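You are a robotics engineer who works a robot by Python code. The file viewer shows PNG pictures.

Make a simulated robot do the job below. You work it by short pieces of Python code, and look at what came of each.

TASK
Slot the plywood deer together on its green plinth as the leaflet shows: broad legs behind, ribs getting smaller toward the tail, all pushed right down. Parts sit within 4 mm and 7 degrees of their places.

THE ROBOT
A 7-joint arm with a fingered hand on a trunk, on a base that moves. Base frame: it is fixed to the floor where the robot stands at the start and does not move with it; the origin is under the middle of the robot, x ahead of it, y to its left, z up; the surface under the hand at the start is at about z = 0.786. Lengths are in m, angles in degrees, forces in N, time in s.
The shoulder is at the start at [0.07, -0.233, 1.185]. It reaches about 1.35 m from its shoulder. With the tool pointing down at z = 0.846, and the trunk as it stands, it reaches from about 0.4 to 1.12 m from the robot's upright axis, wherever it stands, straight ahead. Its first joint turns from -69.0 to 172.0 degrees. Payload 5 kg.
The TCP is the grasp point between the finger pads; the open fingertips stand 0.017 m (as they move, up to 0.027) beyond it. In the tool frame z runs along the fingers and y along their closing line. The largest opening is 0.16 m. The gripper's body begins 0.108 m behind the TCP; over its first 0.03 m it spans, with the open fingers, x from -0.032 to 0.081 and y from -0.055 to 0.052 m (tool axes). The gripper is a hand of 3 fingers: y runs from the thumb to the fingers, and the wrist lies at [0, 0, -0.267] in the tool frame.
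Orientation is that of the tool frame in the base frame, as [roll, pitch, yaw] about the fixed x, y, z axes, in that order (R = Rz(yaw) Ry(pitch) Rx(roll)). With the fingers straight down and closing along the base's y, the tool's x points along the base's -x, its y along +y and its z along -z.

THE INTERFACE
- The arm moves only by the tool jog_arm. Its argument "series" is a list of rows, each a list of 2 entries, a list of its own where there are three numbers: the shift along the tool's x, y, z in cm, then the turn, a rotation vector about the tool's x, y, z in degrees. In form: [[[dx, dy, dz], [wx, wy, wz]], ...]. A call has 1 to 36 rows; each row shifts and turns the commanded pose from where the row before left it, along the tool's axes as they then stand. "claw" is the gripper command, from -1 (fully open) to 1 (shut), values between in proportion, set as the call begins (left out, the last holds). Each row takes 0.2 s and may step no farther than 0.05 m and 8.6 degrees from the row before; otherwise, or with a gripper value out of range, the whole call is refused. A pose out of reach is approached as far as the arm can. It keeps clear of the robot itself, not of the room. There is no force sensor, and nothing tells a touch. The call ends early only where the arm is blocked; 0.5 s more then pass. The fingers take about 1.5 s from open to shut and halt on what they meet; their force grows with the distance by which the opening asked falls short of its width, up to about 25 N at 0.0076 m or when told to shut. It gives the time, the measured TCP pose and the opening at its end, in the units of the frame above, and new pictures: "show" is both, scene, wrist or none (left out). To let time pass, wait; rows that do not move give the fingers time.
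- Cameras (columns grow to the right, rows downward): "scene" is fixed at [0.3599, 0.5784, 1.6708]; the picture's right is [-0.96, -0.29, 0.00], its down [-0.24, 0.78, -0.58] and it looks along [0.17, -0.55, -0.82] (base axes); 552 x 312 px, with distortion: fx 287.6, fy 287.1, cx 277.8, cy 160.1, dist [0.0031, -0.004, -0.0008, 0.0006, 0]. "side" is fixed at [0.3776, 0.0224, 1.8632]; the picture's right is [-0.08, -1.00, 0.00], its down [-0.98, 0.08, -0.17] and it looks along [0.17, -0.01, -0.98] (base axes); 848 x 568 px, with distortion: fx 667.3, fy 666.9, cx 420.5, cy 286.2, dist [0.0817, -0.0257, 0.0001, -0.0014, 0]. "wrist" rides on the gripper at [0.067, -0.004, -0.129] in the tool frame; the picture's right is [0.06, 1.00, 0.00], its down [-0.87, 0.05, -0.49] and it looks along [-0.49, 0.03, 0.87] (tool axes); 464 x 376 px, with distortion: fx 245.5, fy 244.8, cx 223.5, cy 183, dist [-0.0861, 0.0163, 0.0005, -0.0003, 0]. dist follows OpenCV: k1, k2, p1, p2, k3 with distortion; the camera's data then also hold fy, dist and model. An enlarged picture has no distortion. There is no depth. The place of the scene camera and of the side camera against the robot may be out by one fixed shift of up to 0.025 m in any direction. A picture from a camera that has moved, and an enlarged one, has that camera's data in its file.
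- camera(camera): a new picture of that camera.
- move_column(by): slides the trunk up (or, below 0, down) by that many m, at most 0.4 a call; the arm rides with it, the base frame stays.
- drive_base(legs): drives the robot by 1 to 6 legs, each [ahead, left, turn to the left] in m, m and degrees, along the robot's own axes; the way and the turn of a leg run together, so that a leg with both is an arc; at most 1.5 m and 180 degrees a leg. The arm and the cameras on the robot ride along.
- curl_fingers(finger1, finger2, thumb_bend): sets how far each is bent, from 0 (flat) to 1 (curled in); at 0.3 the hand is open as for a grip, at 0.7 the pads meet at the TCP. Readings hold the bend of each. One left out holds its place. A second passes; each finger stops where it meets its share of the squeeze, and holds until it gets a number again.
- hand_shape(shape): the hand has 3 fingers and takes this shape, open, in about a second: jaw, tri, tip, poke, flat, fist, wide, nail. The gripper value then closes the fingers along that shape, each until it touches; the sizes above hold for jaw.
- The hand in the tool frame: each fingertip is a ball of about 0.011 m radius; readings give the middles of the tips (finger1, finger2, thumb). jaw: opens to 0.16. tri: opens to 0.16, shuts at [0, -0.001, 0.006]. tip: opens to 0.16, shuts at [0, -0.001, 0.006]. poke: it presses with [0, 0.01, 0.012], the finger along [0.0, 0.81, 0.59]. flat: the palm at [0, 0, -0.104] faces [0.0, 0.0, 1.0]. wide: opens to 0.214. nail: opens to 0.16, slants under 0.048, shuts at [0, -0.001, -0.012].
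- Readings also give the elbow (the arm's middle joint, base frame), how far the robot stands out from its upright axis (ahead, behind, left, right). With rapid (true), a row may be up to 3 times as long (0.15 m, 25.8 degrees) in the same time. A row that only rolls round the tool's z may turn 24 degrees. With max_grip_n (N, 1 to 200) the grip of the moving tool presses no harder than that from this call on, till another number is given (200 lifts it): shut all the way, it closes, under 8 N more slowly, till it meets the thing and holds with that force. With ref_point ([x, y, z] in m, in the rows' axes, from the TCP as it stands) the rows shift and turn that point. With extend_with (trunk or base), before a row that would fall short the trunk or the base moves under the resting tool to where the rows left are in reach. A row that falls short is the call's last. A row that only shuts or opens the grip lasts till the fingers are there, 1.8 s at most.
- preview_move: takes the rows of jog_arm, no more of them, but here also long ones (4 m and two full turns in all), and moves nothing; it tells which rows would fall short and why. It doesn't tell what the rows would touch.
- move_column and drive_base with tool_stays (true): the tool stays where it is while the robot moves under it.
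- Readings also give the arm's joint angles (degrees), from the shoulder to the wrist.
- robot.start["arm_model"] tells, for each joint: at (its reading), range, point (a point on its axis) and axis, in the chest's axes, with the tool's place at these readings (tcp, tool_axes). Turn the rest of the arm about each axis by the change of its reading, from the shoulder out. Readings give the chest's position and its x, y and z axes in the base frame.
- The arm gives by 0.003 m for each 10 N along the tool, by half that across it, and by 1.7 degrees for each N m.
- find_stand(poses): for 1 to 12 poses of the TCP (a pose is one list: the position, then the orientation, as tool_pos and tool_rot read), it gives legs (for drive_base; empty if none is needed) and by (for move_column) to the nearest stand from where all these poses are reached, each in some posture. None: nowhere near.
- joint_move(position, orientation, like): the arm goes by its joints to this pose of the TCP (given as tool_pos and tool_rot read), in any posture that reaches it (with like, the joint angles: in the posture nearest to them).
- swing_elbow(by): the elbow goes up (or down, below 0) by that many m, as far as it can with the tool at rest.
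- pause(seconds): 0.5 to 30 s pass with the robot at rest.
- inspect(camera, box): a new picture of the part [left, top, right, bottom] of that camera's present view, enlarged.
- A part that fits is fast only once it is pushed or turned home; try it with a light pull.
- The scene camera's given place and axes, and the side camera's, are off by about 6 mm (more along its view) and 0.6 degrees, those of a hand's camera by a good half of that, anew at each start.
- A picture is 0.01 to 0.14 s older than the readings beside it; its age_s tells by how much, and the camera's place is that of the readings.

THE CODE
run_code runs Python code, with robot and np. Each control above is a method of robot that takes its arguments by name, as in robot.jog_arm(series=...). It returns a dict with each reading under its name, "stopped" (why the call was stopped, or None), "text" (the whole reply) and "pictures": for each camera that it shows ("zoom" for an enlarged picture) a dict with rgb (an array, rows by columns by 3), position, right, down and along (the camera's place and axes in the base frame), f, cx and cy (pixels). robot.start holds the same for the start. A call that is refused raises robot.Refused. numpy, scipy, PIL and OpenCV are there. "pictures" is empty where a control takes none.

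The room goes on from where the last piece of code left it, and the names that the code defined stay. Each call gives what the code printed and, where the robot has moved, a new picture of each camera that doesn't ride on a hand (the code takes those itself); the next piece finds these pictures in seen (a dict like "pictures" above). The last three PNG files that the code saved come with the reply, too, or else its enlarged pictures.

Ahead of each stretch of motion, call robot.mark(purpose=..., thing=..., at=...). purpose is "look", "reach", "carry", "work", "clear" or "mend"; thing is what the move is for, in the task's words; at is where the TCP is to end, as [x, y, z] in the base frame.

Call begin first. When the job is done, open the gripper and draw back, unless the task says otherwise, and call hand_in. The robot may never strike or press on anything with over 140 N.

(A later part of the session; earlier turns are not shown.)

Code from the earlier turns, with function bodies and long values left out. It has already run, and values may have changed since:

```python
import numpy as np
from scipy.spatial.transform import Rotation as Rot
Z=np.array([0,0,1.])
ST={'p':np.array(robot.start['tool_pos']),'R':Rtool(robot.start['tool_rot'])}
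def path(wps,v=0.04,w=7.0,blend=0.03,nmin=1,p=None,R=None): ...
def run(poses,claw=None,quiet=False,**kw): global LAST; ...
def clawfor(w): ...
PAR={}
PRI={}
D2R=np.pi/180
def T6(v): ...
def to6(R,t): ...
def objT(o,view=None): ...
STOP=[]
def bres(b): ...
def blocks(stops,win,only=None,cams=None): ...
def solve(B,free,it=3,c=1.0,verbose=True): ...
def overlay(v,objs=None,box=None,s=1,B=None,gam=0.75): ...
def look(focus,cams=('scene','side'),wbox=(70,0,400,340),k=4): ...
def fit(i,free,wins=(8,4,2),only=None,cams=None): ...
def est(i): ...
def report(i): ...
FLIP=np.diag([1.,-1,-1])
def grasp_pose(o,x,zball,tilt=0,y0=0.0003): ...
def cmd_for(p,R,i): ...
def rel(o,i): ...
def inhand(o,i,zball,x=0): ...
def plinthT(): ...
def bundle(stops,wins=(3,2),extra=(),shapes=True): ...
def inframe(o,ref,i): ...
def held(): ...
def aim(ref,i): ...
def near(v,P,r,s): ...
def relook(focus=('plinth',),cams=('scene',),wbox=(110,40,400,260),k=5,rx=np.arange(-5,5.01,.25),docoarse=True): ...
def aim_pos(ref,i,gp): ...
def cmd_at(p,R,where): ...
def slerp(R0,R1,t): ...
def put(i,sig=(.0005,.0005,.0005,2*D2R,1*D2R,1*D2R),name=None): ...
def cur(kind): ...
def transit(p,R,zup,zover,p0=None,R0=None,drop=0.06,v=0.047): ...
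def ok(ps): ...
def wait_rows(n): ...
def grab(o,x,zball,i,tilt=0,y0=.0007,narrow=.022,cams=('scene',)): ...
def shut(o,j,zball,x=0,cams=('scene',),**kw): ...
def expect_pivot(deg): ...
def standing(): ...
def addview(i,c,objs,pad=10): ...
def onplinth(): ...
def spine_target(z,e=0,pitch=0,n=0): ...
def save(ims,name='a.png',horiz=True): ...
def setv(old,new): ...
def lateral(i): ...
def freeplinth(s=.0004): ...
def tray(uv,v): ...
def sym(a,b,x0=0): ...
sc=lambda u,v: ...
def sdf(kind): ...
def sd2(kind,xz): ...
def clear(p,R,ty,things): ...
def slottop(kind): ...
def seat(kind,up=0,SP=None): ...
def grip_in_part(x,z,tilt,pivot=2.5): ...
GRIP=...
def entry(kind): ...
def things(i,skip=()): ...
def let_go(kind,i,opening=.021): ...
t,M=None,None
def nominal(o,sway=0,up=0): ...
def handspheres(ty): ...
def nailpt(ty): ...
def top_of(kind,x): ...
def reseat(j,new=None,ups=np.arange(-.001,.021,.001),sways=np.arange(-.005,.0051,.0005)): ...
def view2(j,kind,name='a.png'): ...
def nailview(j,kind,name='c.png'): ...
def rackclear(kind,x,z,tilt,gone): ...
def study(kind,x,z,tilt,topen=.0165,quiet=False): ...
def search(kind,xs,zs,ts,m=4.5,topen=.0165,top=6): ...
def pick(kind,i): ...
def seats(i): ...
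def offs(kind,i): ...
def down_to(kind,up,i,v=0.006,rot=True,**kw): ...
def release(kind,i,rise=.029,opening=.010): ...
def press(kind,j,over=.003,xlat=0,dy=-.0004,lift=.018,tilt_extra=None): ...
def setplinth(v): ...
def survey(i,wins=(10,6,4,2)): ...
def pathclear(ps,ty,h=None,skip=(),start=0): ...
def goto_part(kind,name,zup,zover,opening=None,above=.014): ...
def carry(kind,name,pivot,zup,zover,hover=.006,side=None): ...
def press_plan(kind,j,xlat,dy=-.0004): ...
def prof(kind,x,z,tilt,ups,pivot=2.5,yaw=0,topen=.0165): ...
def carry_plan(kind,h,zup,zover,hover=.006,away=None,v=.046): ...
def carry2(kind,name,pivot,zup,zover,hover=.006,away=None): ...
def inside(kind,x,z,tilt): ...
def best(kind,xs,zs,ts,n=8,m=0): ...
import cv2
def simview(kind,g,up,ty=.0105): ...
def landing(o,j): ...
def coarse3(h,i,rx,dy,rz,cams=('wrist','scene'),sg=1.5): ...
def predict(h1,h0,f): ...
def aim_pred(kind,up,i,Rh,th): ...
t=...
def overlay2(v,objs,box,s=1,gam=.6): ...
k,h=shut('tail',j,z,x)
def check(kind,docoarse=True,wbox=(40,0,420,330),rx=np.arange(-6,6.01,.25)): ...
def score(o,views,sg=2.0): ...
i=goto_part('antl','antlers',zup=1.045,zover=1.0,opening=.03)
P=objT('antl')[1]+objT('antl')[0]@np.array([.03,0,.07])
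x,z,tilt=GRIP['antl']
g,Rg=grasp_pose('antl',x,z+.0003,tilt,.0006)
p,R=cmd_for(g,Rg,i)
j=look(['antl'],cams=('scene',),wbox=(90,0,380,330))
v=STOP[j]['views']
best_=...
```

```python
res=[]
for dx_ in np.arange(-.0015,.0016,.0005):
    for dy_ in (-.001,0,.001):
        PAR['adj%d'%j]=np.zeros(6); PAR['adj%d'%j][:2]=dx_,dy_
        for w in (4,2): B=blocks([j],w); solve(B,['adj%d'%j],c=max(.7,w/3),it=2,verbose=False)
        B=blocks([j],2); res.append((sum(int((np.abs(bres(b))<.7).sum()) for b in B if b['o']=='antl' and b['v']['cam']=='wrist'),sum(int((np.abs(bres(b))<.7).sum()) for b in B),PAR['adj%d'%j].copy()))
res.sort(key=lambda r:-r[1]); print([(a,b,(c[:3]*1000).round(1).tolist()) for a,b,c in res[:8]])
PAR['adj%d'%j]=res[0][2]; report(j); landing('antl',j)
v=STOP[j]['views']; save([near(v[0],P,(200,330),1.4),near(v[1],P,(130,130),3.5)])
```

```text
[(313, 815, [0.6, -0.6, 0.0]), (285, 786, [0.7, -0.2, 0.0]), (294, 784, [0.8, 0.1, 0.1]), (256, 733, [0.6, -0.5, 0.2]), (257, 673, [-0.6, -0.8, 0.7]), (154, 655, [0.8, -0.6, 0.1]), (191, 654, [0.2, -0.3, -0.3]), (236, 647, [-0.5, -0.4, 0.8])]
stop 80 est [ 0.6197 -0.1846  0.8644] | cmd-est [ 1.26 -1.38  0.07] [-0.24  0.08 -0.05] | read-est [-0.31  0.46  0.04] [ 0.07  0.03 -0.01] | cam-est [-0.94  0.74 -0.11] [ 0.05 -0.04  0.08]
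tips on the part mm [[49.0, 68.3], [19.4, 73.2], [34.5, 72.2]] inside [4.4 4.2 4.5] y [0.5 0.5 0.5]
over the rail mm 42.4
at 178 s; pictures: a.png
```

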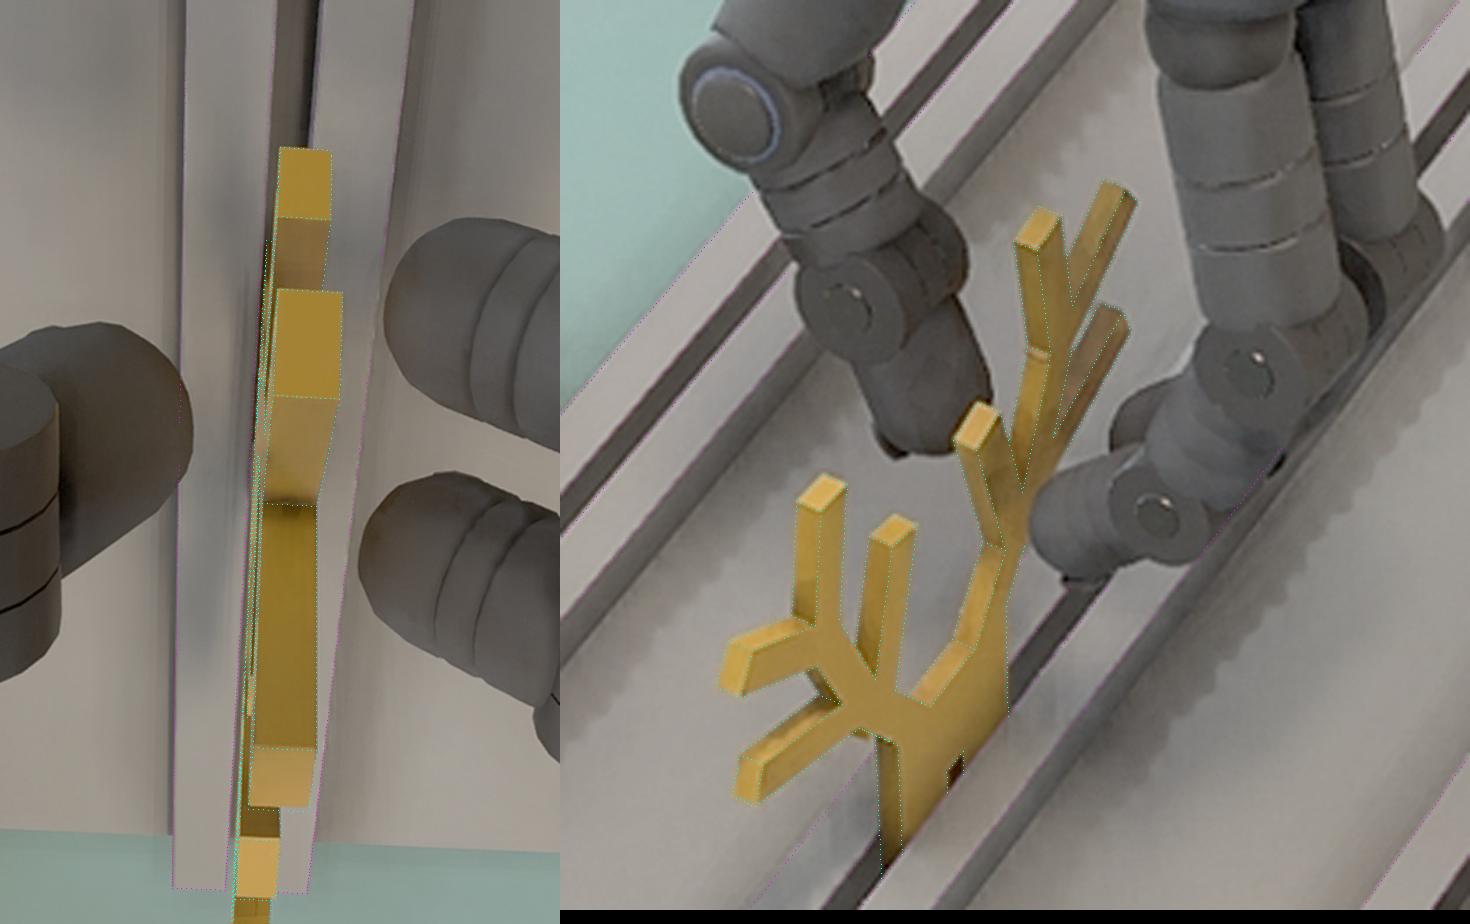

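```python
def multifit(i,h,starts,ad=True):
    """several starts for the held part's pose; keep the one with most inliers"""
    R0,t0=T6(PAR[h]); piv=np.array([0,0,.0055]); a0=PAR['adj%d'%i].copy(); res=[]; sig=PRI[h][1]
    for a,b,d in starts:
        Ra=Rot.from_euler('xz',[a,b],degrees=True).as_matrix(); x_=to6(Ra@R0,piv+Ra@(t0-piv)+[0,d,0]); x_[3]%=2*np.pi; PAR[h]=x_; PRI[h]=(x_.copy(),sig); PAR['adj%d'%i]=a0.copy()
        for w in (5,3,2): B=blocks([i],w,only=[h]); solve(B,[h],c=max(.7,w/3),it=2,verbose=False)
        B=blocks([i],2,only=[h]); res.append((sum(int((np.abs(bres(b_))<.7).sum()) for b_ in B),(a,b,d),PAR[h].copy()))
    res.sort(key=lambda r:-r[0]); print([(n,s) for n,s,_ in res[:5]]); PAR[h]=res[0][2]; PRI[h]=(PAR[h].copy(),sig); fit(i,['adj%d'%i,h],wins=(3,2))
k,h=shut('antl',j,z,x); landing(h,k)
v=STOP[k]['views']; save([near(v[0],P,(200,330),1.4),near(v[1],P,(130,130),3.5)])
```

```text
t 180.7 rows 1 pos [0.6199, -0.1838, 0.8647] err mm [-1.1  2.1  0.3] rot err [ 0.21 -0.03  0.04] grip 0.0015 stopped None
  q [28.2, 114.9, -80.1, 92.0, -33.8, 27.6, -51.0] elbow [0.2767, -0.1728, 1.5171] tips [[0.015, 0.01, 0.0056], [-0.0154, 0.0095, 0.0054], [0.0003, -0.0125, 0.0034]]
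cam in tool [ 0.0674 -0.004  -0.1303] [-29.5555   0.0426  86.4928] (1408, 1255, 3) 970.1
coarse turn -0.5 shift -0.5
n 954 median px 0.3 in 1px 0.94
stop 81 est [ 0.6199 -0.1849  0.8649] | cmd-est [ 1.06 -1.02 -0.49] [-0.36  0.08 -0.03] | read-est [-0.01  1.11 -0.21] [-0.15  0.05  0.01] | cam-est [-0.25  0.71  0.54] [-0.01  0.01 -0.02]
antl@81 grip point in tool mm [ 0.41 -0.22  5.1 ] foot [-21.33  -0.06  82.04] rot [ 0.11  9.99 -0.6 ]
tips on the part mm [[49.0, 68.6], [19.4, 73.8], [34.5, 72.7]] inside [4.4 4.3 4.3] y [-0.4 -0.1 -0.2]
over the rail mm 42.6
at 181 s; pictures: scene, side, a.png
```

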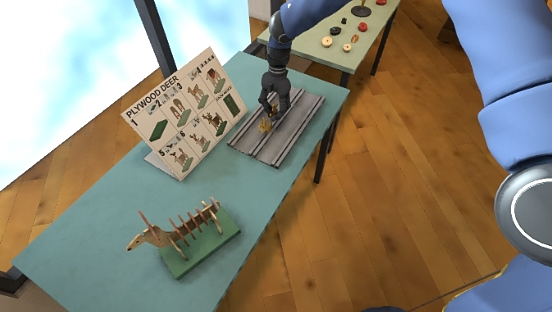

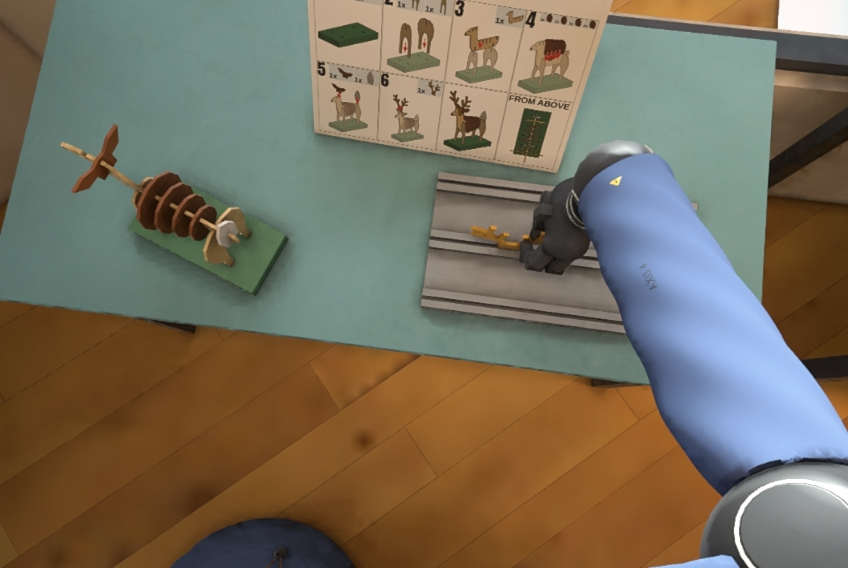

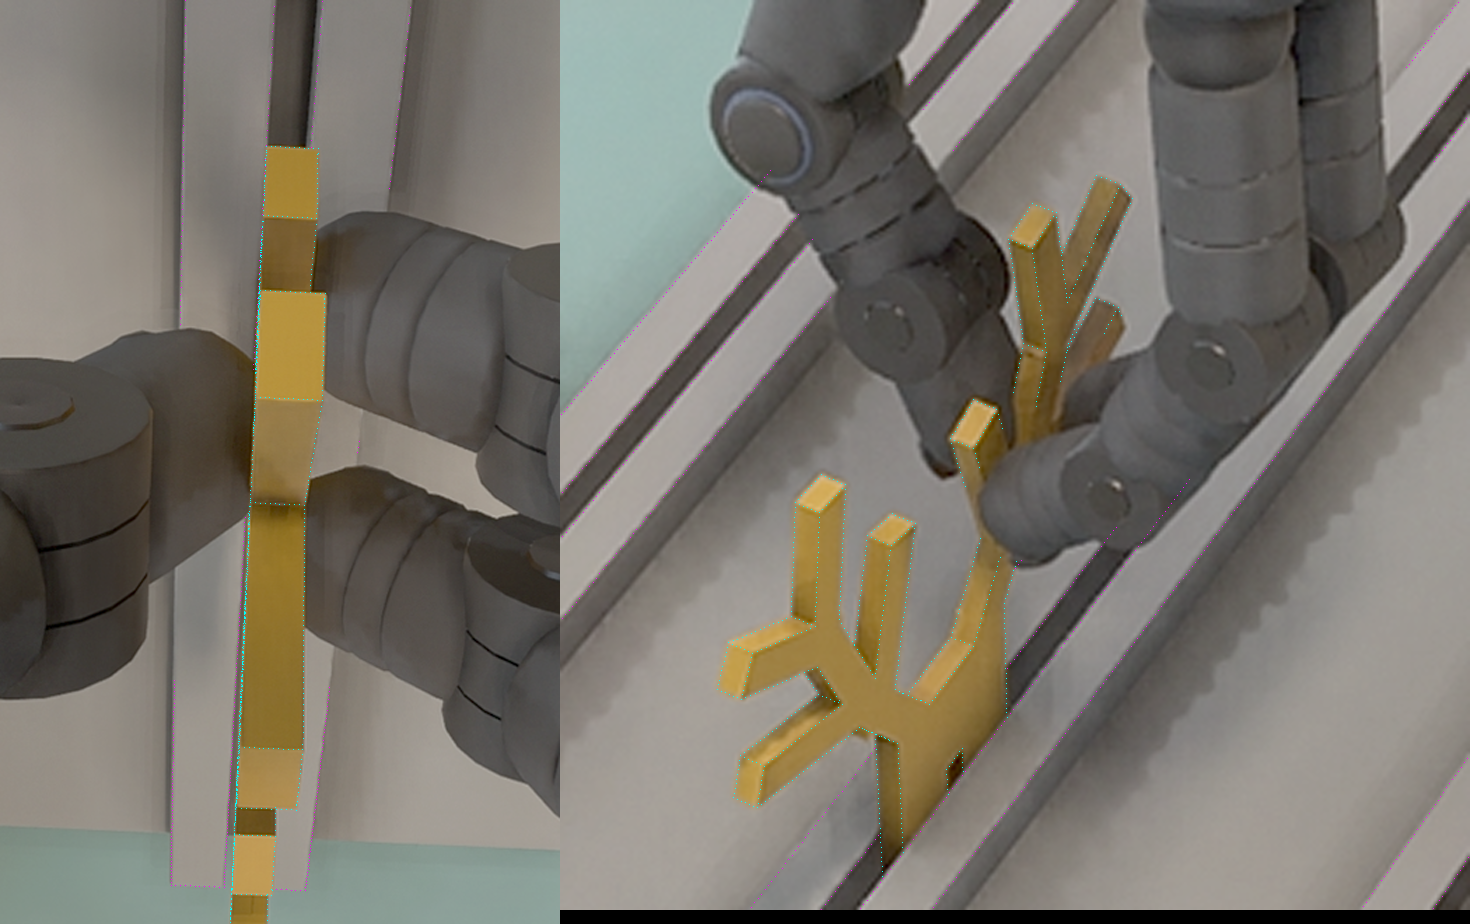

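```python
print(entry('antl'))
i=carry2('antl','antlers',3.0,1.01,1.175,hover=.008)
```

```text
0.03667948620860639
clearance [(7.4, 'spine', 'held', 19), (16.4, 'ears', 'held', 19), (37.3, 'ears', 'cam', 17), (37.8, 'spine', 'cam', 18)]
[[ 0.621  0.621  0.621  0.625  0.634  0.645  0.656  0.666  0.677  0.688  0.698  0.709  0.72   0.73   0.741  0.752  0.763  0.773  0.774  0.774]
 [-0.186 -0.186 -0.186 -0.171 -0.135 -0.094 -0.052 -0.011  0.03   0.071  0.112  0.154  0.195  0.236  0.278  0.32   0.362  0.402  0.407  0.407]
 [ 0.882  0.918  0.962  1.002  1.025  1.038  1.051  1.064  1.076  1.089  1.101  1.114  1.127  1.138  1.148  1.157  1.166  1.159  1.13   1.115]]
t 185.8 rows 20 pos [0.7737, 0.4078, 1.117] err mm [-0.8  1.1  1.7] rot err [ 0.3  -0.32 -0.12] grip 0.0014 stopped None
  q [-35.5, 135.3, 13.5, 93.9, -56.7, 43.0, -78.3] elbow [0.4854, 0.1439, 1.6446] tips [[0.015, 0.01, 0.0056], [-0.0154, 0.0095, 0.0054], [0.0001, -0.0119, 0.0034]]
cam in tool [ 0.0674 -0.0042 -0.1306] [-29.3054   0.0384  86.5468] (1428, 1648, 3) 965.4
n 873 median px 0.27 in 1px 0.9
coarse turn 0.75 shift 0.0
n 2341 median px 0.23 in 1px 0.94
stop 82 est [0.7743 0.4068 1.1181] | cmd-est [ 0.19 -0.11 -2.81] [-0.34  0.35  0.13] | read-est [-0.58  0.99 -1.13] [-0.04  0.03  0.02] | cam-est [ 0.34  0.71 -0.53] [-0.08 -0.07 -0.06]
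antl@82 grip point in tool mm [ 0.57 -0.07  4.87] foot [-21.5   -4.59  81.58] rot [ 3.54  9.75 -0.17]
antl@82 off its target: mm [-0.31  0.9  45.37] deg [ 0.9   0.12 -0.34]
entry at 36.7
bridge off mm [-0.2741  0.6502 45.3674]
at 186 s; pictures: scene, side, a.png
```

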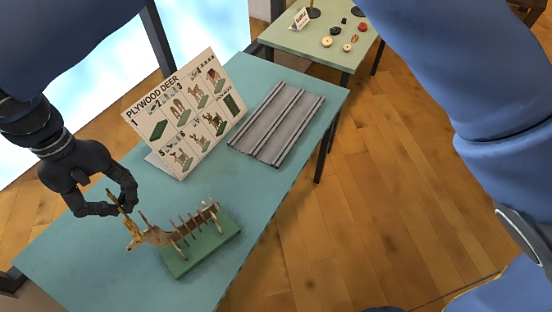

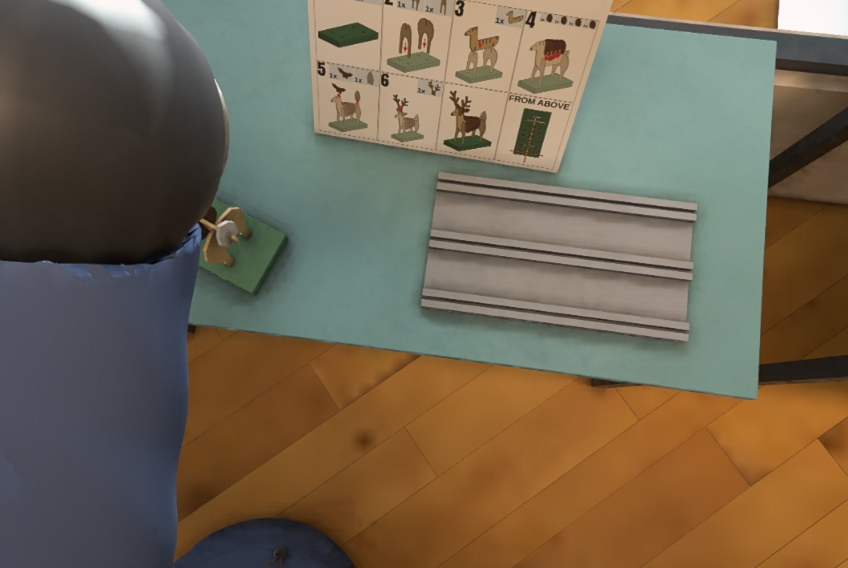

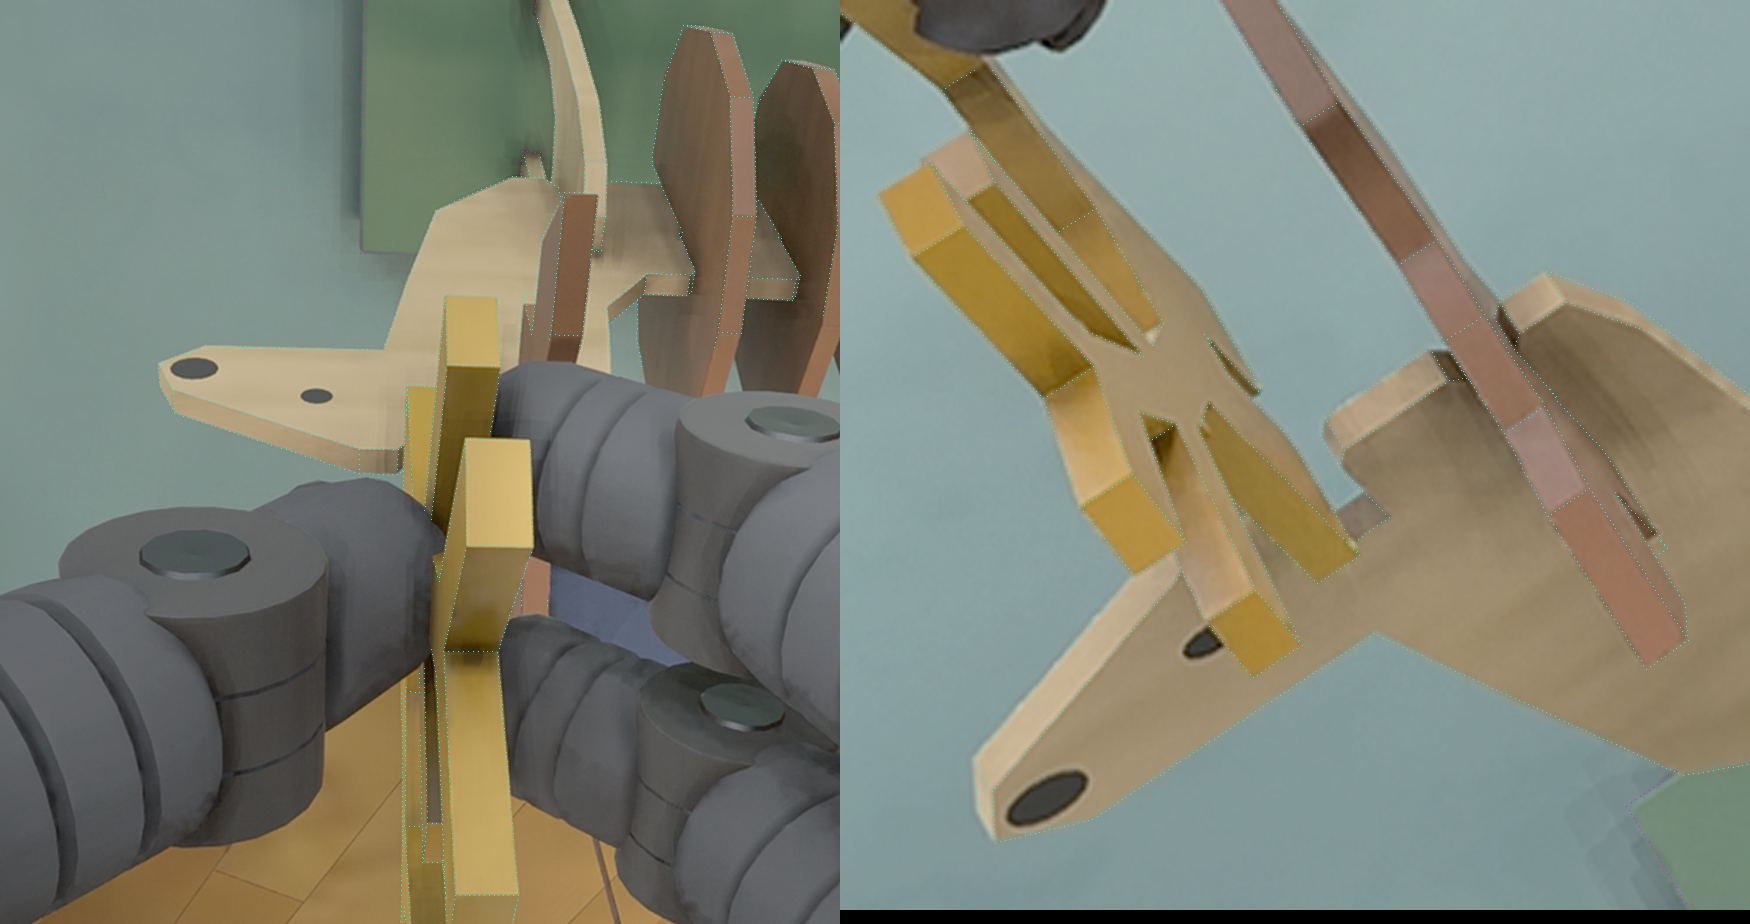

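```python
def step_down(kind,up,i,gain=.7,v=.009):
    o_=offs(kind,i); Rs,ts=seat(kind); lat=-Rs@(o_*[gain,gain,0]); dz=o_[2]-up
    first=(ST['p']+lat-Z*min(.003,dz*.3),ST['R'])
    run([first]+path([(ST['p']+lat-Z*dz,None)],v=v,p=first[0],R=first[1])); i=check(kind,rx=np.arange(-3,3.01,.25)); print('bridge off mm',offs(kind,i)*1000)
    Re,te=est(i); print(clear(te,Re,.0105,things(i))[:3]); return i
i=step_down('antl',.0205,i)
```

```text
t 187.8 rows 5 pos [0.7745, 0.4067, 1.0928] err mm [0.1 0.5 2.3] rot err [ 0.3  -0.32 -0.12] grip 0.0014 stopped None
  q [-37.5, 134.3, 14.3, 94.1, -55.9, 41.1, -77.8] elbow [0.4971, 0.1411, 1.6277] tips [[0.015, 0.01, 0.0056], [-0.0154, 0.0095, 0.0054], [0.0001, -0.0119, 0.0034]]
cam in tool [ 0.066  -0.0031 -0.1301] [-29.3592   0.0666  86.5257] (1428, 1648, 3) 965.4
n 826 median px 0.26 in 1px 0.92
coarse turn 0.0 shift 0.0
n 2273 median px 0.24 in 1px 0.93
stop 83 est [0.7742 0.4061 1.0932] | cmd-est [ 0.23  0.09 -2.73] [-0.32  0.28  0.14] | read-est [ 0.34  0.58 -0.38] [-0.02 -0.05  0.02] | cam-est [-0.68  0.07  0.11] [-0.05 -0.09 -0.03]
antl@83 grip point in tool mm [ 0.59 -0.09  4.85] foot [-21.47  -4.69  81.56] rot [ 3.6   9.75 -0.17]
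antl@83 off its target: mm [-0.07  0.31 20.46] deg [ 0.9   0.17 -0.36]
entry at 36.7
bridge off mm [-0.0238  0.0627 20.4606]
[(30.7, 'ears', 'f1nail'), (37.9, 'spine', 'cam'), (40.4, 'fleg', 'f2L1')]
at 188 s; pictures: scene, side, a.png
```

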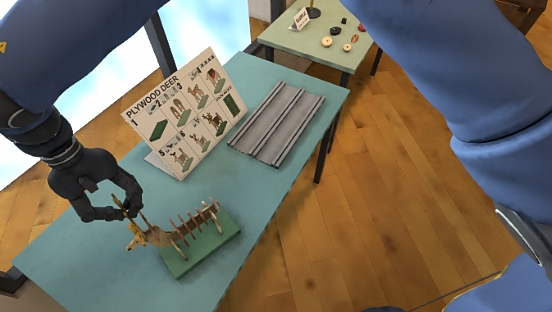

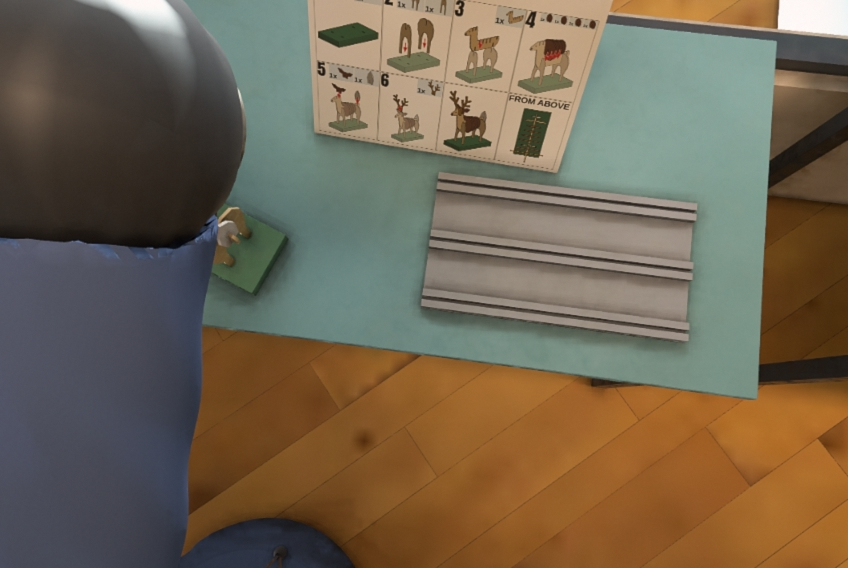

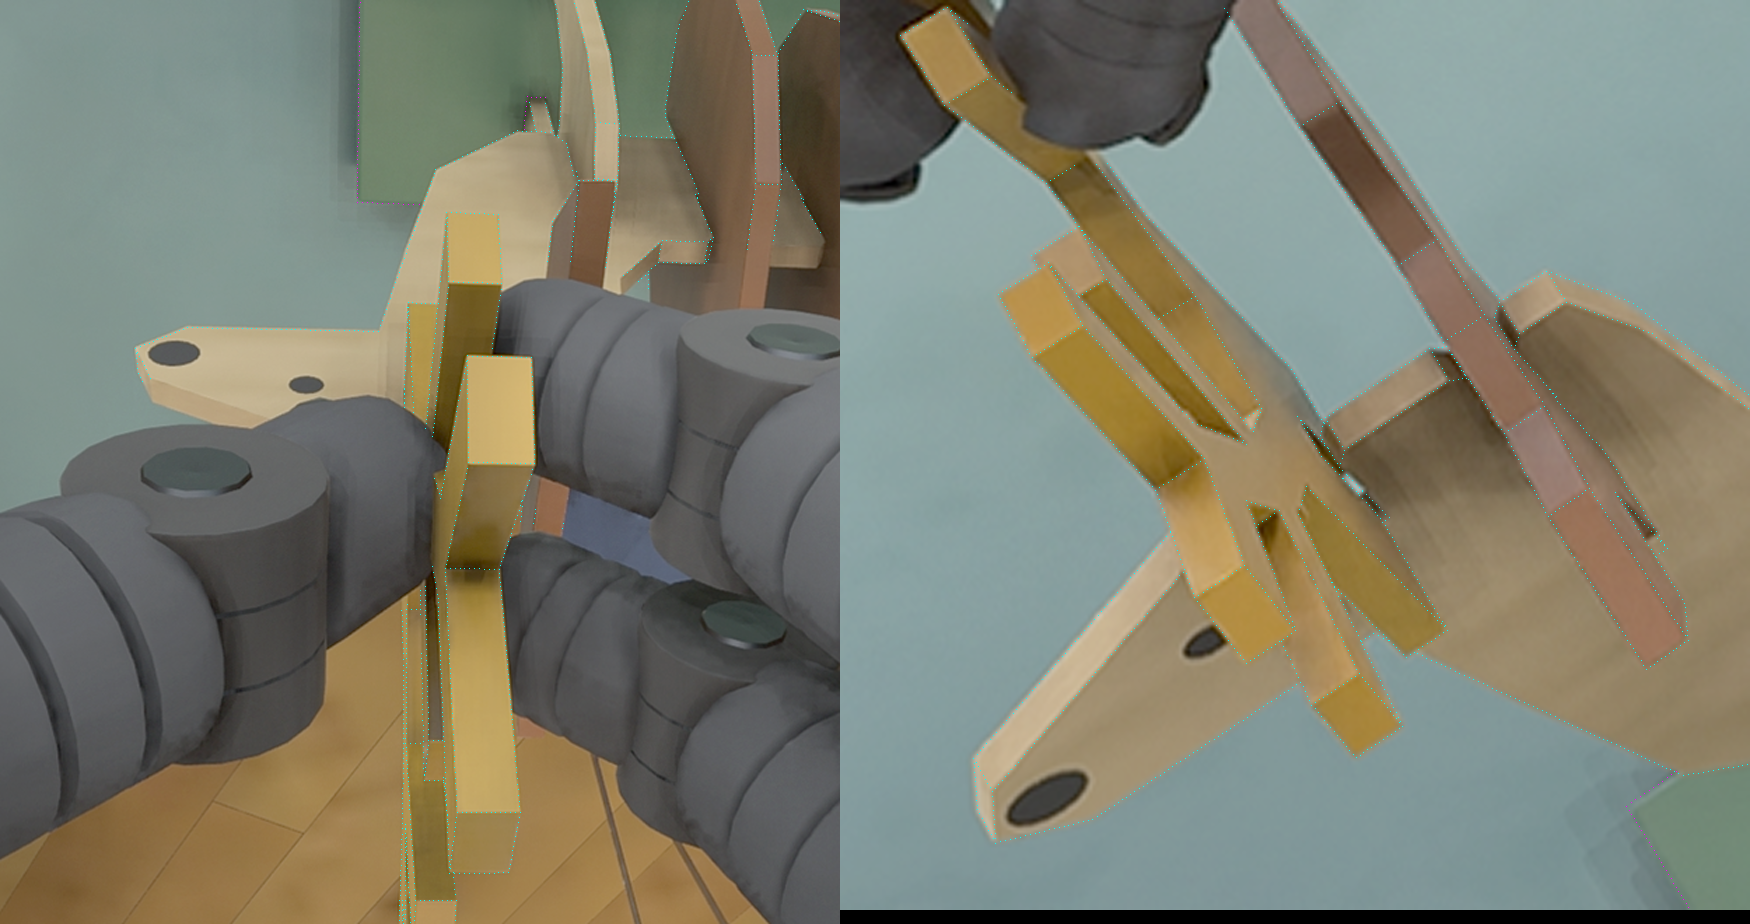

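```python
now=offs('antl',i)[2]; Re,te=est(i)
robot.mark(purpose='work',thing='push the antlers home',at=[float(a) for a in te-Z*now])
run(path([(ST['p']-Z*(now-.0006),None)],v=.006)); i=check('antl',rx=np.arange(-3,3.01,.25)); print('bridge off mm',offs('antl',i)*1000)
Re,te=est(i); th=things(i)
for ty in (.0105,.02,.026,.035): print(ty,clear(te,Re,ty,th)[:2])
```

```text
t 189.4 rows 6 pos [0.7733, 0.4068, 1.0729] err mm [-1.1  0.6  2.3] rot err [ 0.3  -0.32 -0.12] grip 0.0014 stopped None
  q [-39.0, 133.9, 14.6, 94.3, -54.7, 40.0, -77.2] elbow [0.5023, 0.146, 1.6216] tips [[0.015, 0.01, 0.0056], [-0.0154, 0.0095, 0.0054], [0.0001, -0.0119, 0.0034]]
cam in tool [ 0.0674 -0.0061 -0.1303] [-29.4921   0.0339  86.5461] (1428, 1648, 3) 965.4
n 819 median px 0.31 in 1px 0.9
coarse turn 0.0 shift 0.0
n 2213 median px 0.53 in 1px 0.73
stop 84 est [0.7744 0.4069 1.0742] | cmd-est [-0.01 -0.72 -3.64] [-0.28  0.13  0.18] | read-est [-1.1  -0.13 -1.33] [ 0.01 -0.2   0.06] | cam-est [ 0.49  1.38 -0.84] [ 0.07 -0.14 -0.02]
antl@84 grip point in tool mm [ 0.38 -0.09  5.1 ] foot [-21.61  -4.63  81.83] rot [ 3.55  9.81 -0.18]
antl@84 off its target: mm [-0.62  0.95  1.34] deg [ 0.74  0.23 -0.38]
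entry at 36.7
bridge off mm [-0.5611  0.7475  1.3429]
0.0105 [(13.0, 'ears', 'f1nail'), (29.3, 'spine', 'f2nail')]
0.02 [(11.6, 'ears', 'f1nail'), (29.9, 'spine', 'f2nail')]
0.026 [(12.3, 'ears', 'f1nail'), (30.0, 'spine', 'f2nail')]
0.035 [(17.0, 'ears', 'f1nail'), (30.7, 'spine', 'f2nail')]
at 189 s; pictures: scene, side, a.png
```

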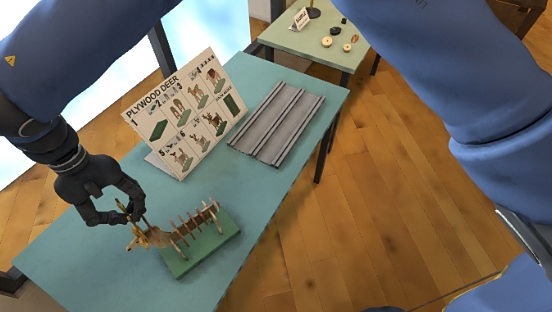

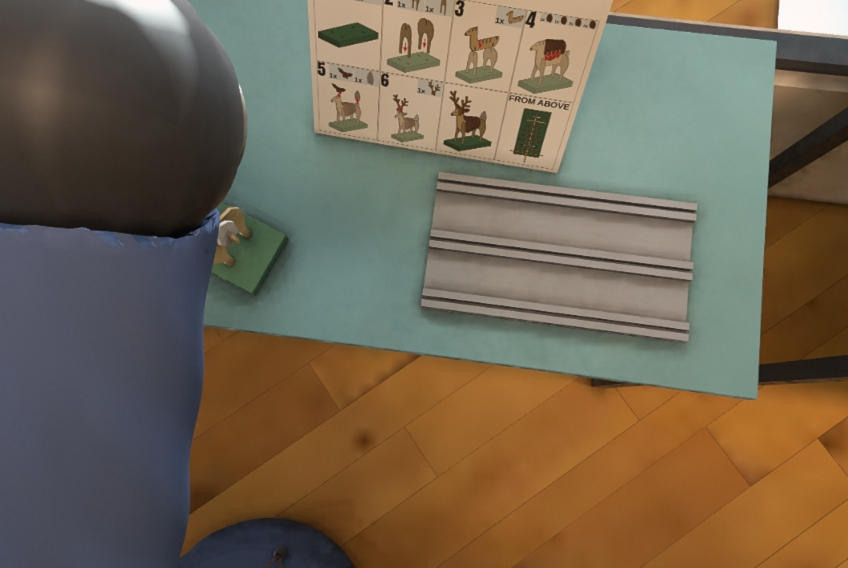

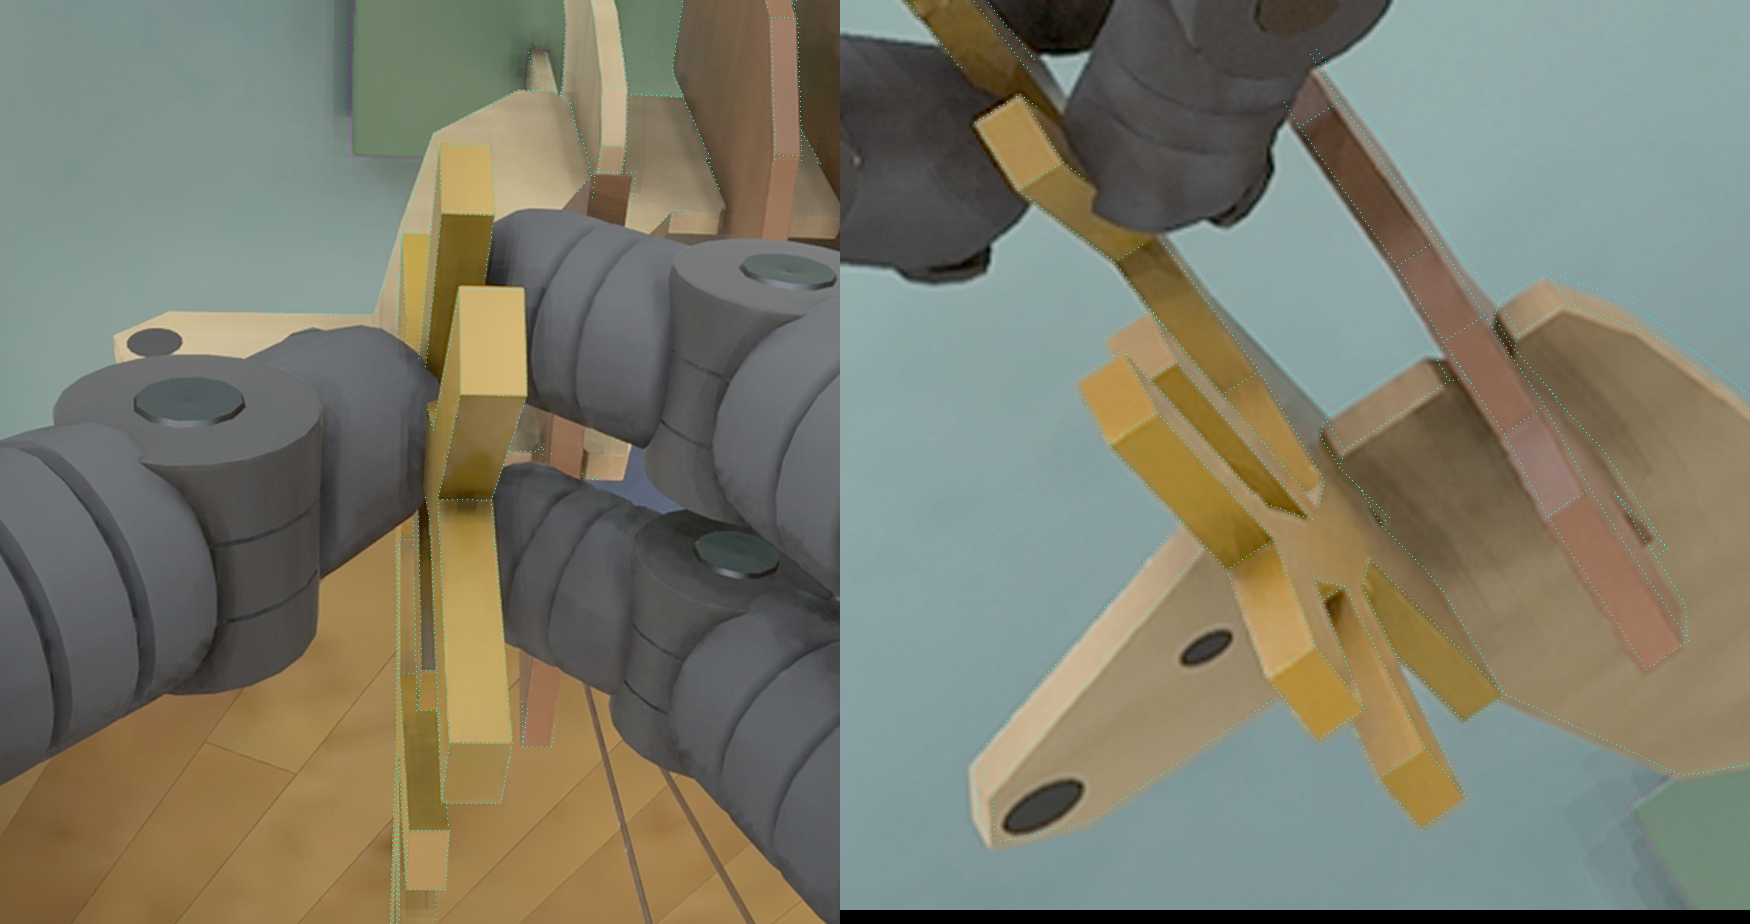

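```python
th['antl']=seat('antl')
print([clear(te+Z*r,Re,.026,th)[0] for r in (0,.02,.04,.06,.08)])
robot.mark(purpose='clear',thing='antlers',at=[float(a) for a in te+Z*.08])
n=put(i,sig=(.0006,.0006,.003,2*D2R,2*D2R,2*D2R))
run(wait_rows(2)+path([(ST['p']+Z*.08,None)],v=.022),claw=clawfor(.034))
j=look(['plinth']+standing(),cams=('scene',),wbox=(40,0,420,330),k=4); reseat(j,n,ups=np.arange(-.001,.0081,.0005)); view2(j,'antl','b.png')
```

```text
[(12.1, 'antl', 'thL0tip'), (12.3, 'antl', 'thL0tip'), (12.1, 'antl', 'thL0tip'), (14.4, 'antl', 'thL0tip'), (27.0, 'antl', 'thL0tip')]
t 192.2 rows 8 pos [0.7732, 0.4077, 1.152] err mm [-1.2  1.5  1.4] rot err [ 0.3  -0.32 -0.12] grip 0.0354 stopped None
  q [-33.3, 136.4, 13.4, 93.1, -59.0, 45.4, -79.6] elbow [0.4755, 0.1432, 1.66] tips [[0.0148, 0.0278, 0.0066], [-0.0152, 0.0274, 0.0061], [-0.0002, -0.0288, 0.0043]]
cam in tool [ 0.0664 -0.0035 -0.131 ] [-29.3665  -0.049   86.5094] (1428, 1648, 3) 965.4
sway mm -0.0
n 980 median px 0.47 in 1px 0.75
n 1811 median px 0.21 in 1px 0.9
height mm 0.5 [7631, 7736, 7814, 7820, 7702, 7514, 7313, 7138, 7006, 6913, 6840, 6778, 6726, 6700, 6692, 6681, 6642, 6585, 6523]
n 2405 median px 0.21 in 1px 0.91
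stop 85 est [0.7744 0.4076 1.153 ] | cmd-est [ 0.   -1.43 -2.39] [-0.38  0.41  0.22] | read-est [-1.19  0.06 -0.98] [-0.08  0.09  0.1 ] | cam-est [-1.4  -0.13  0.31] [-0.01 -0.01  0.04]
   fleg@p11 [ 61.94   0.22 -17.25] [  0.03   0.06 -90.06]
   rleg@p19 [-62.23   0.22 -17.44] [  0.01   0.09 -90.03]
   r1@p59 [35.7  0.2 72.3] [  0.12   0.24 -89.55]
   r2@p50 [11.95  0.26 76.91] [  0.03   0.13 -89.94]
   r3@p42 [-12.04   0.28  82.49] [  0.14   0.2  -89.86]
   r4@p33 [-35.92   0.2   87.74] [  0.22   0.34 -89.7 ]
   ears@p69 [ 79.64   0.37 192.44] [  0.04   0.06 -89.37]
   tail@p77 [-82.19  -0.2  110.32] [  0.05   0.13 -87.95]
   antl@p84 [100.69   0.56 188.52] [  0.01   0.11 -90.01]
   spine@p26 [-0.19  0.16 87.57] [  -0.09   -0.17 -179.8 ]
antl@p84 off its target: mm [-0.21 -0.22  0.23] deg [ 0.18  0.01 -0.21]
at 192 s; pictures: scene, side, b.png
```

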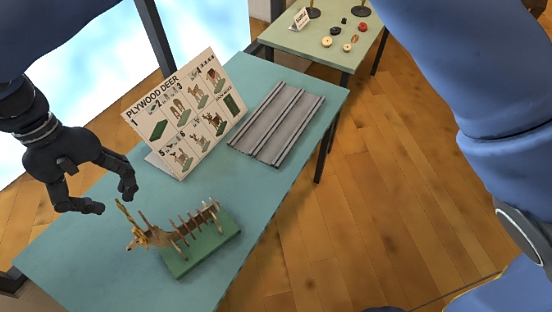

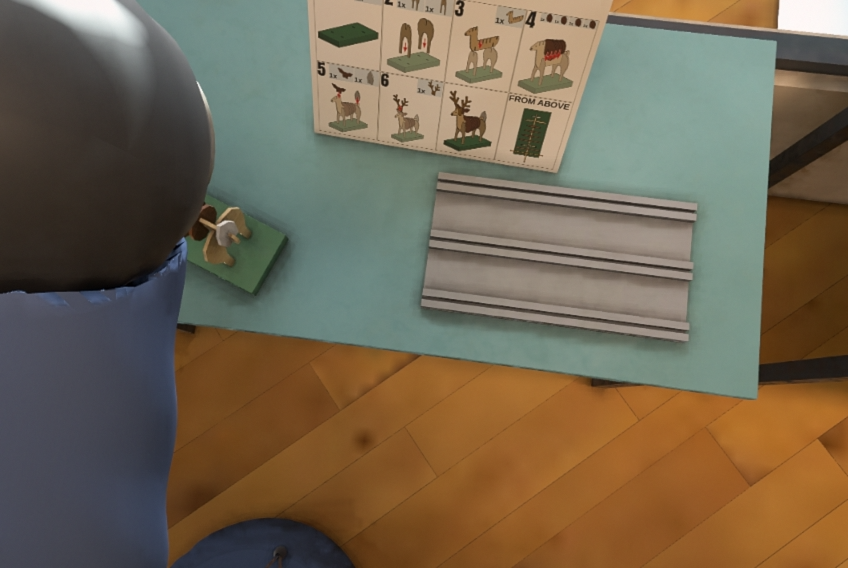

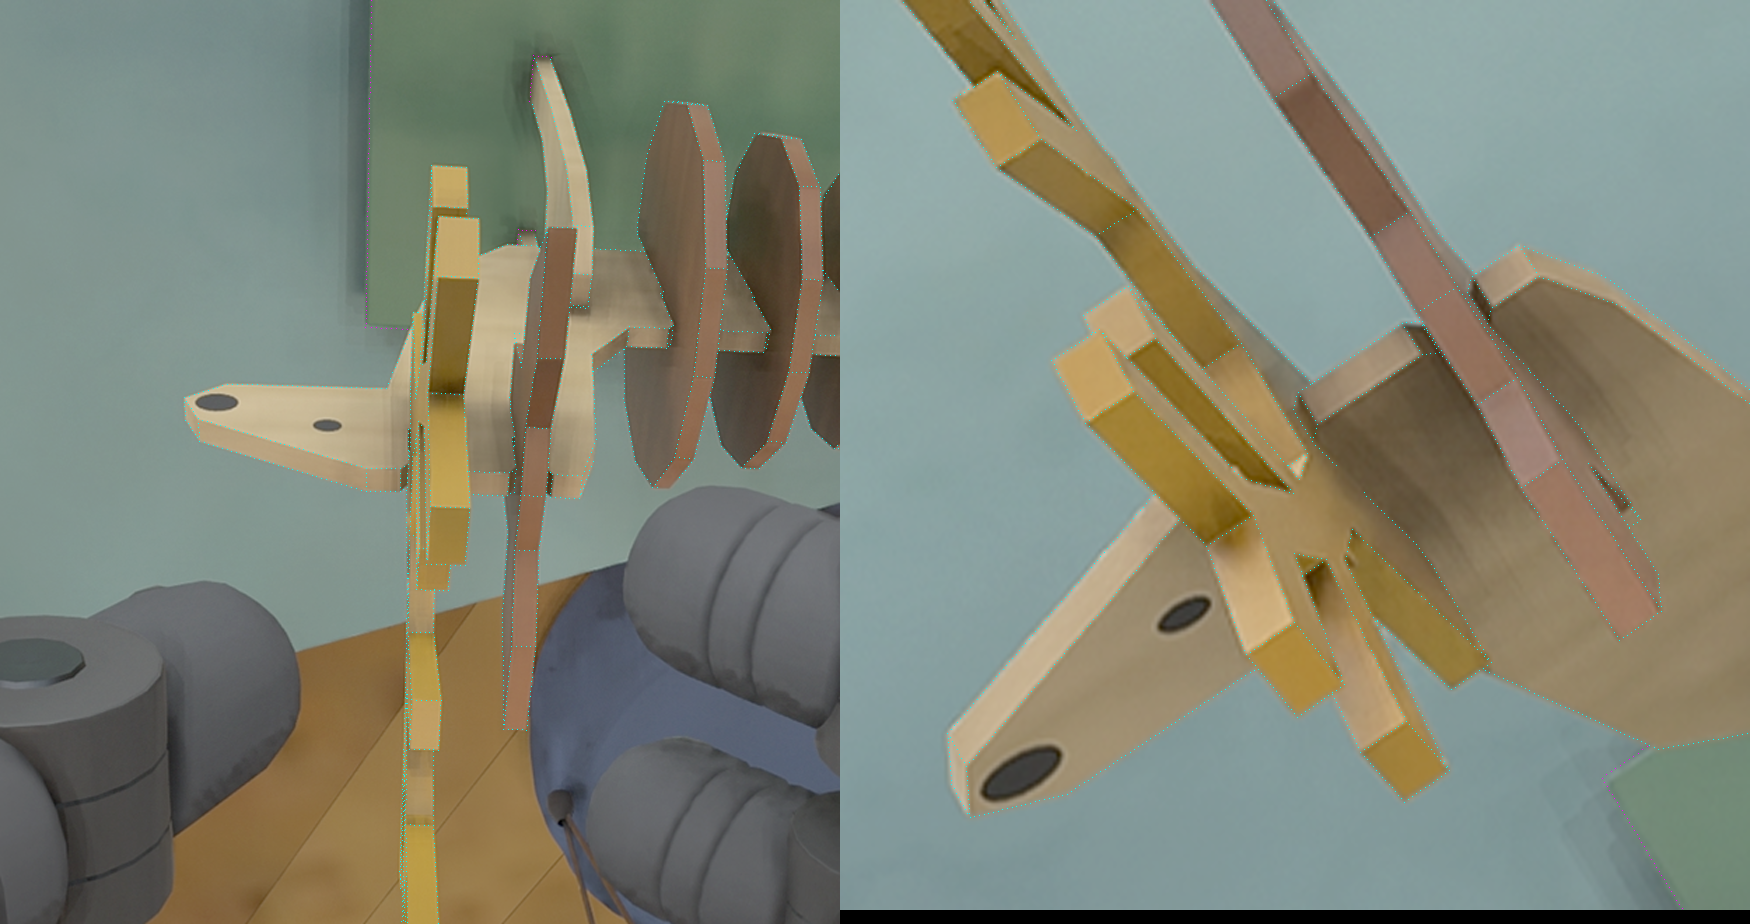

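```python
Ro,to=objT('tail'); Rend=Ro@FLIP
pend=np.array([.63,.03,1.17]); Rm=slerp(ST['R'],Rend,.6)
ps=path([(ST['p']+Z*.04,ST['R']),(pend,Rm)],v=.046,blend=.035)
pc=pathclear(ps,.03); print(pc); assert pc[0][0]>10 and ok(ps)
robot.mark(purpose='clear',thing='plywood deer',at=[float(a) for a in pend])
run(ps,claw=-1)
i=look(['plinth']+standing(),cams=('scene',)); a,b=survey(i); seats(i)
print(PAR['plinth'])
Pc=plinthT()[1]+Z*.15+plinthT()[0][:,0]*.03
def raw(v): return (255*(v['rgb']/255.)**.7).astype(np.uint8)
print(a['rgb'].shape,b['rgb'].shape)
f=lambda im:cv2.resize(im,None,fx=min(900/im.shape[1],900/im.shape[0]),fy=min(900/im.shape[1],900/im.shape[0]),interpolation=cv2.INTER_AREA)
save([f(raw(a)),f(raw(b))],'a.png'); save([f(np.array(overlay(a))),f(np.array(overlay(b)))],'b.png')
```

```text
[(31.5, 'antl', 'thL0tip', 0), (37.4, 'ears', 'cam', 2), (37.4, 'fleg', 'cam', 2), (37.8, 'spine', 'cam', 0)]
t 195.1 rows 12 pos [0.6305, 0.03, 1.1711] err mm [0.5 0.  1.1] rot err [ 0.11 -0.36 -0.09] grip 0.1593 stopped None
  q [21.3, 126.8, -36.2, 108.7, -69.5, 32.6, -64.9] elbow [0.2421, -0.1192, 1.6432] tips [[0.0153, 0.091, 0.0059], [-0.0144, 0.0905, 0.006], [0.0005, -0.0922, 0.0062]]
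cam in tool [ 0.067  -0.0039 -0.129 ] [-29.4817   0.0301  86.3879] (1463, 1431, 3) 969.3
n 3043 median px 0.21 in 1px 0.94
plinth residual px [0.54 0.44]
   fleg@p11 [ 61.92   0.39 -17.2 ] [  0.04   0.05 -90.04]
   rleg@p19 [-62.16   0.37 -17.16] [  0.01   0.09 -90.07]
   r1@p59 [35.76  0.54 72.76] [  0.1    0.37 -89.56]
   r2@p50 [12.01  0.76 77.34] [  0.02   0.49 -89.97]
   r3@p42 [-12.01   0.74  83.01] [  0.12   0.56 -89.9 ]
   r4@p33 [-35.81   0.44  88.56] [  0.16   0.62 -89.84]
   ears@p69 [ 79.76   0.53 192.35] [  0.13   0.03 -89.44]
   tail@p77 [-82.12  -0.15 110.69] [  0.1    0.13 -88.  ]
   antl@p84 [100.7    0.77 188.49] [  0.04   0.09 -90.  ]
   spine@p26 [-0.09  0.25 87.81] [  -0.06   -0.06 -179.76]
r1@p59 off its target: mm [-0.12 -0.13  0.56] deg [0.16 0.3  0.2 ]
r2@p50 off its target: mm [-0.45  0.11  0.65] deg [ 0.08  0.43 -0.21]
r3@p42 off its target: mm [-0.54  0.09  0.58] deg [ 0.18  0.49 -0.14]
r4@p33 off its target: mm [-0.35  0.28  1.12] deg [ 0.22  0.56 -0.08]
ears@p69 off its target: mm [-0.06 -0.05 -0.03] deg [ 0.19 -0.03  0.32]
tail@p77 off its target: mm [ 0.03 -0.05  0.49] deg [0.15 0.06 1.76]
antl@p84 off its target: mm [-0.21 -0.11 -0.24] deg [ 0.1   0.03 -0.25]
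[0.6914 0.3403 0.8072 0.     0.     1.006 ]
(1408, 1728, 3) (635, 883, 3)
at 195 s; pictures: scene, side, a.png, b.png
```

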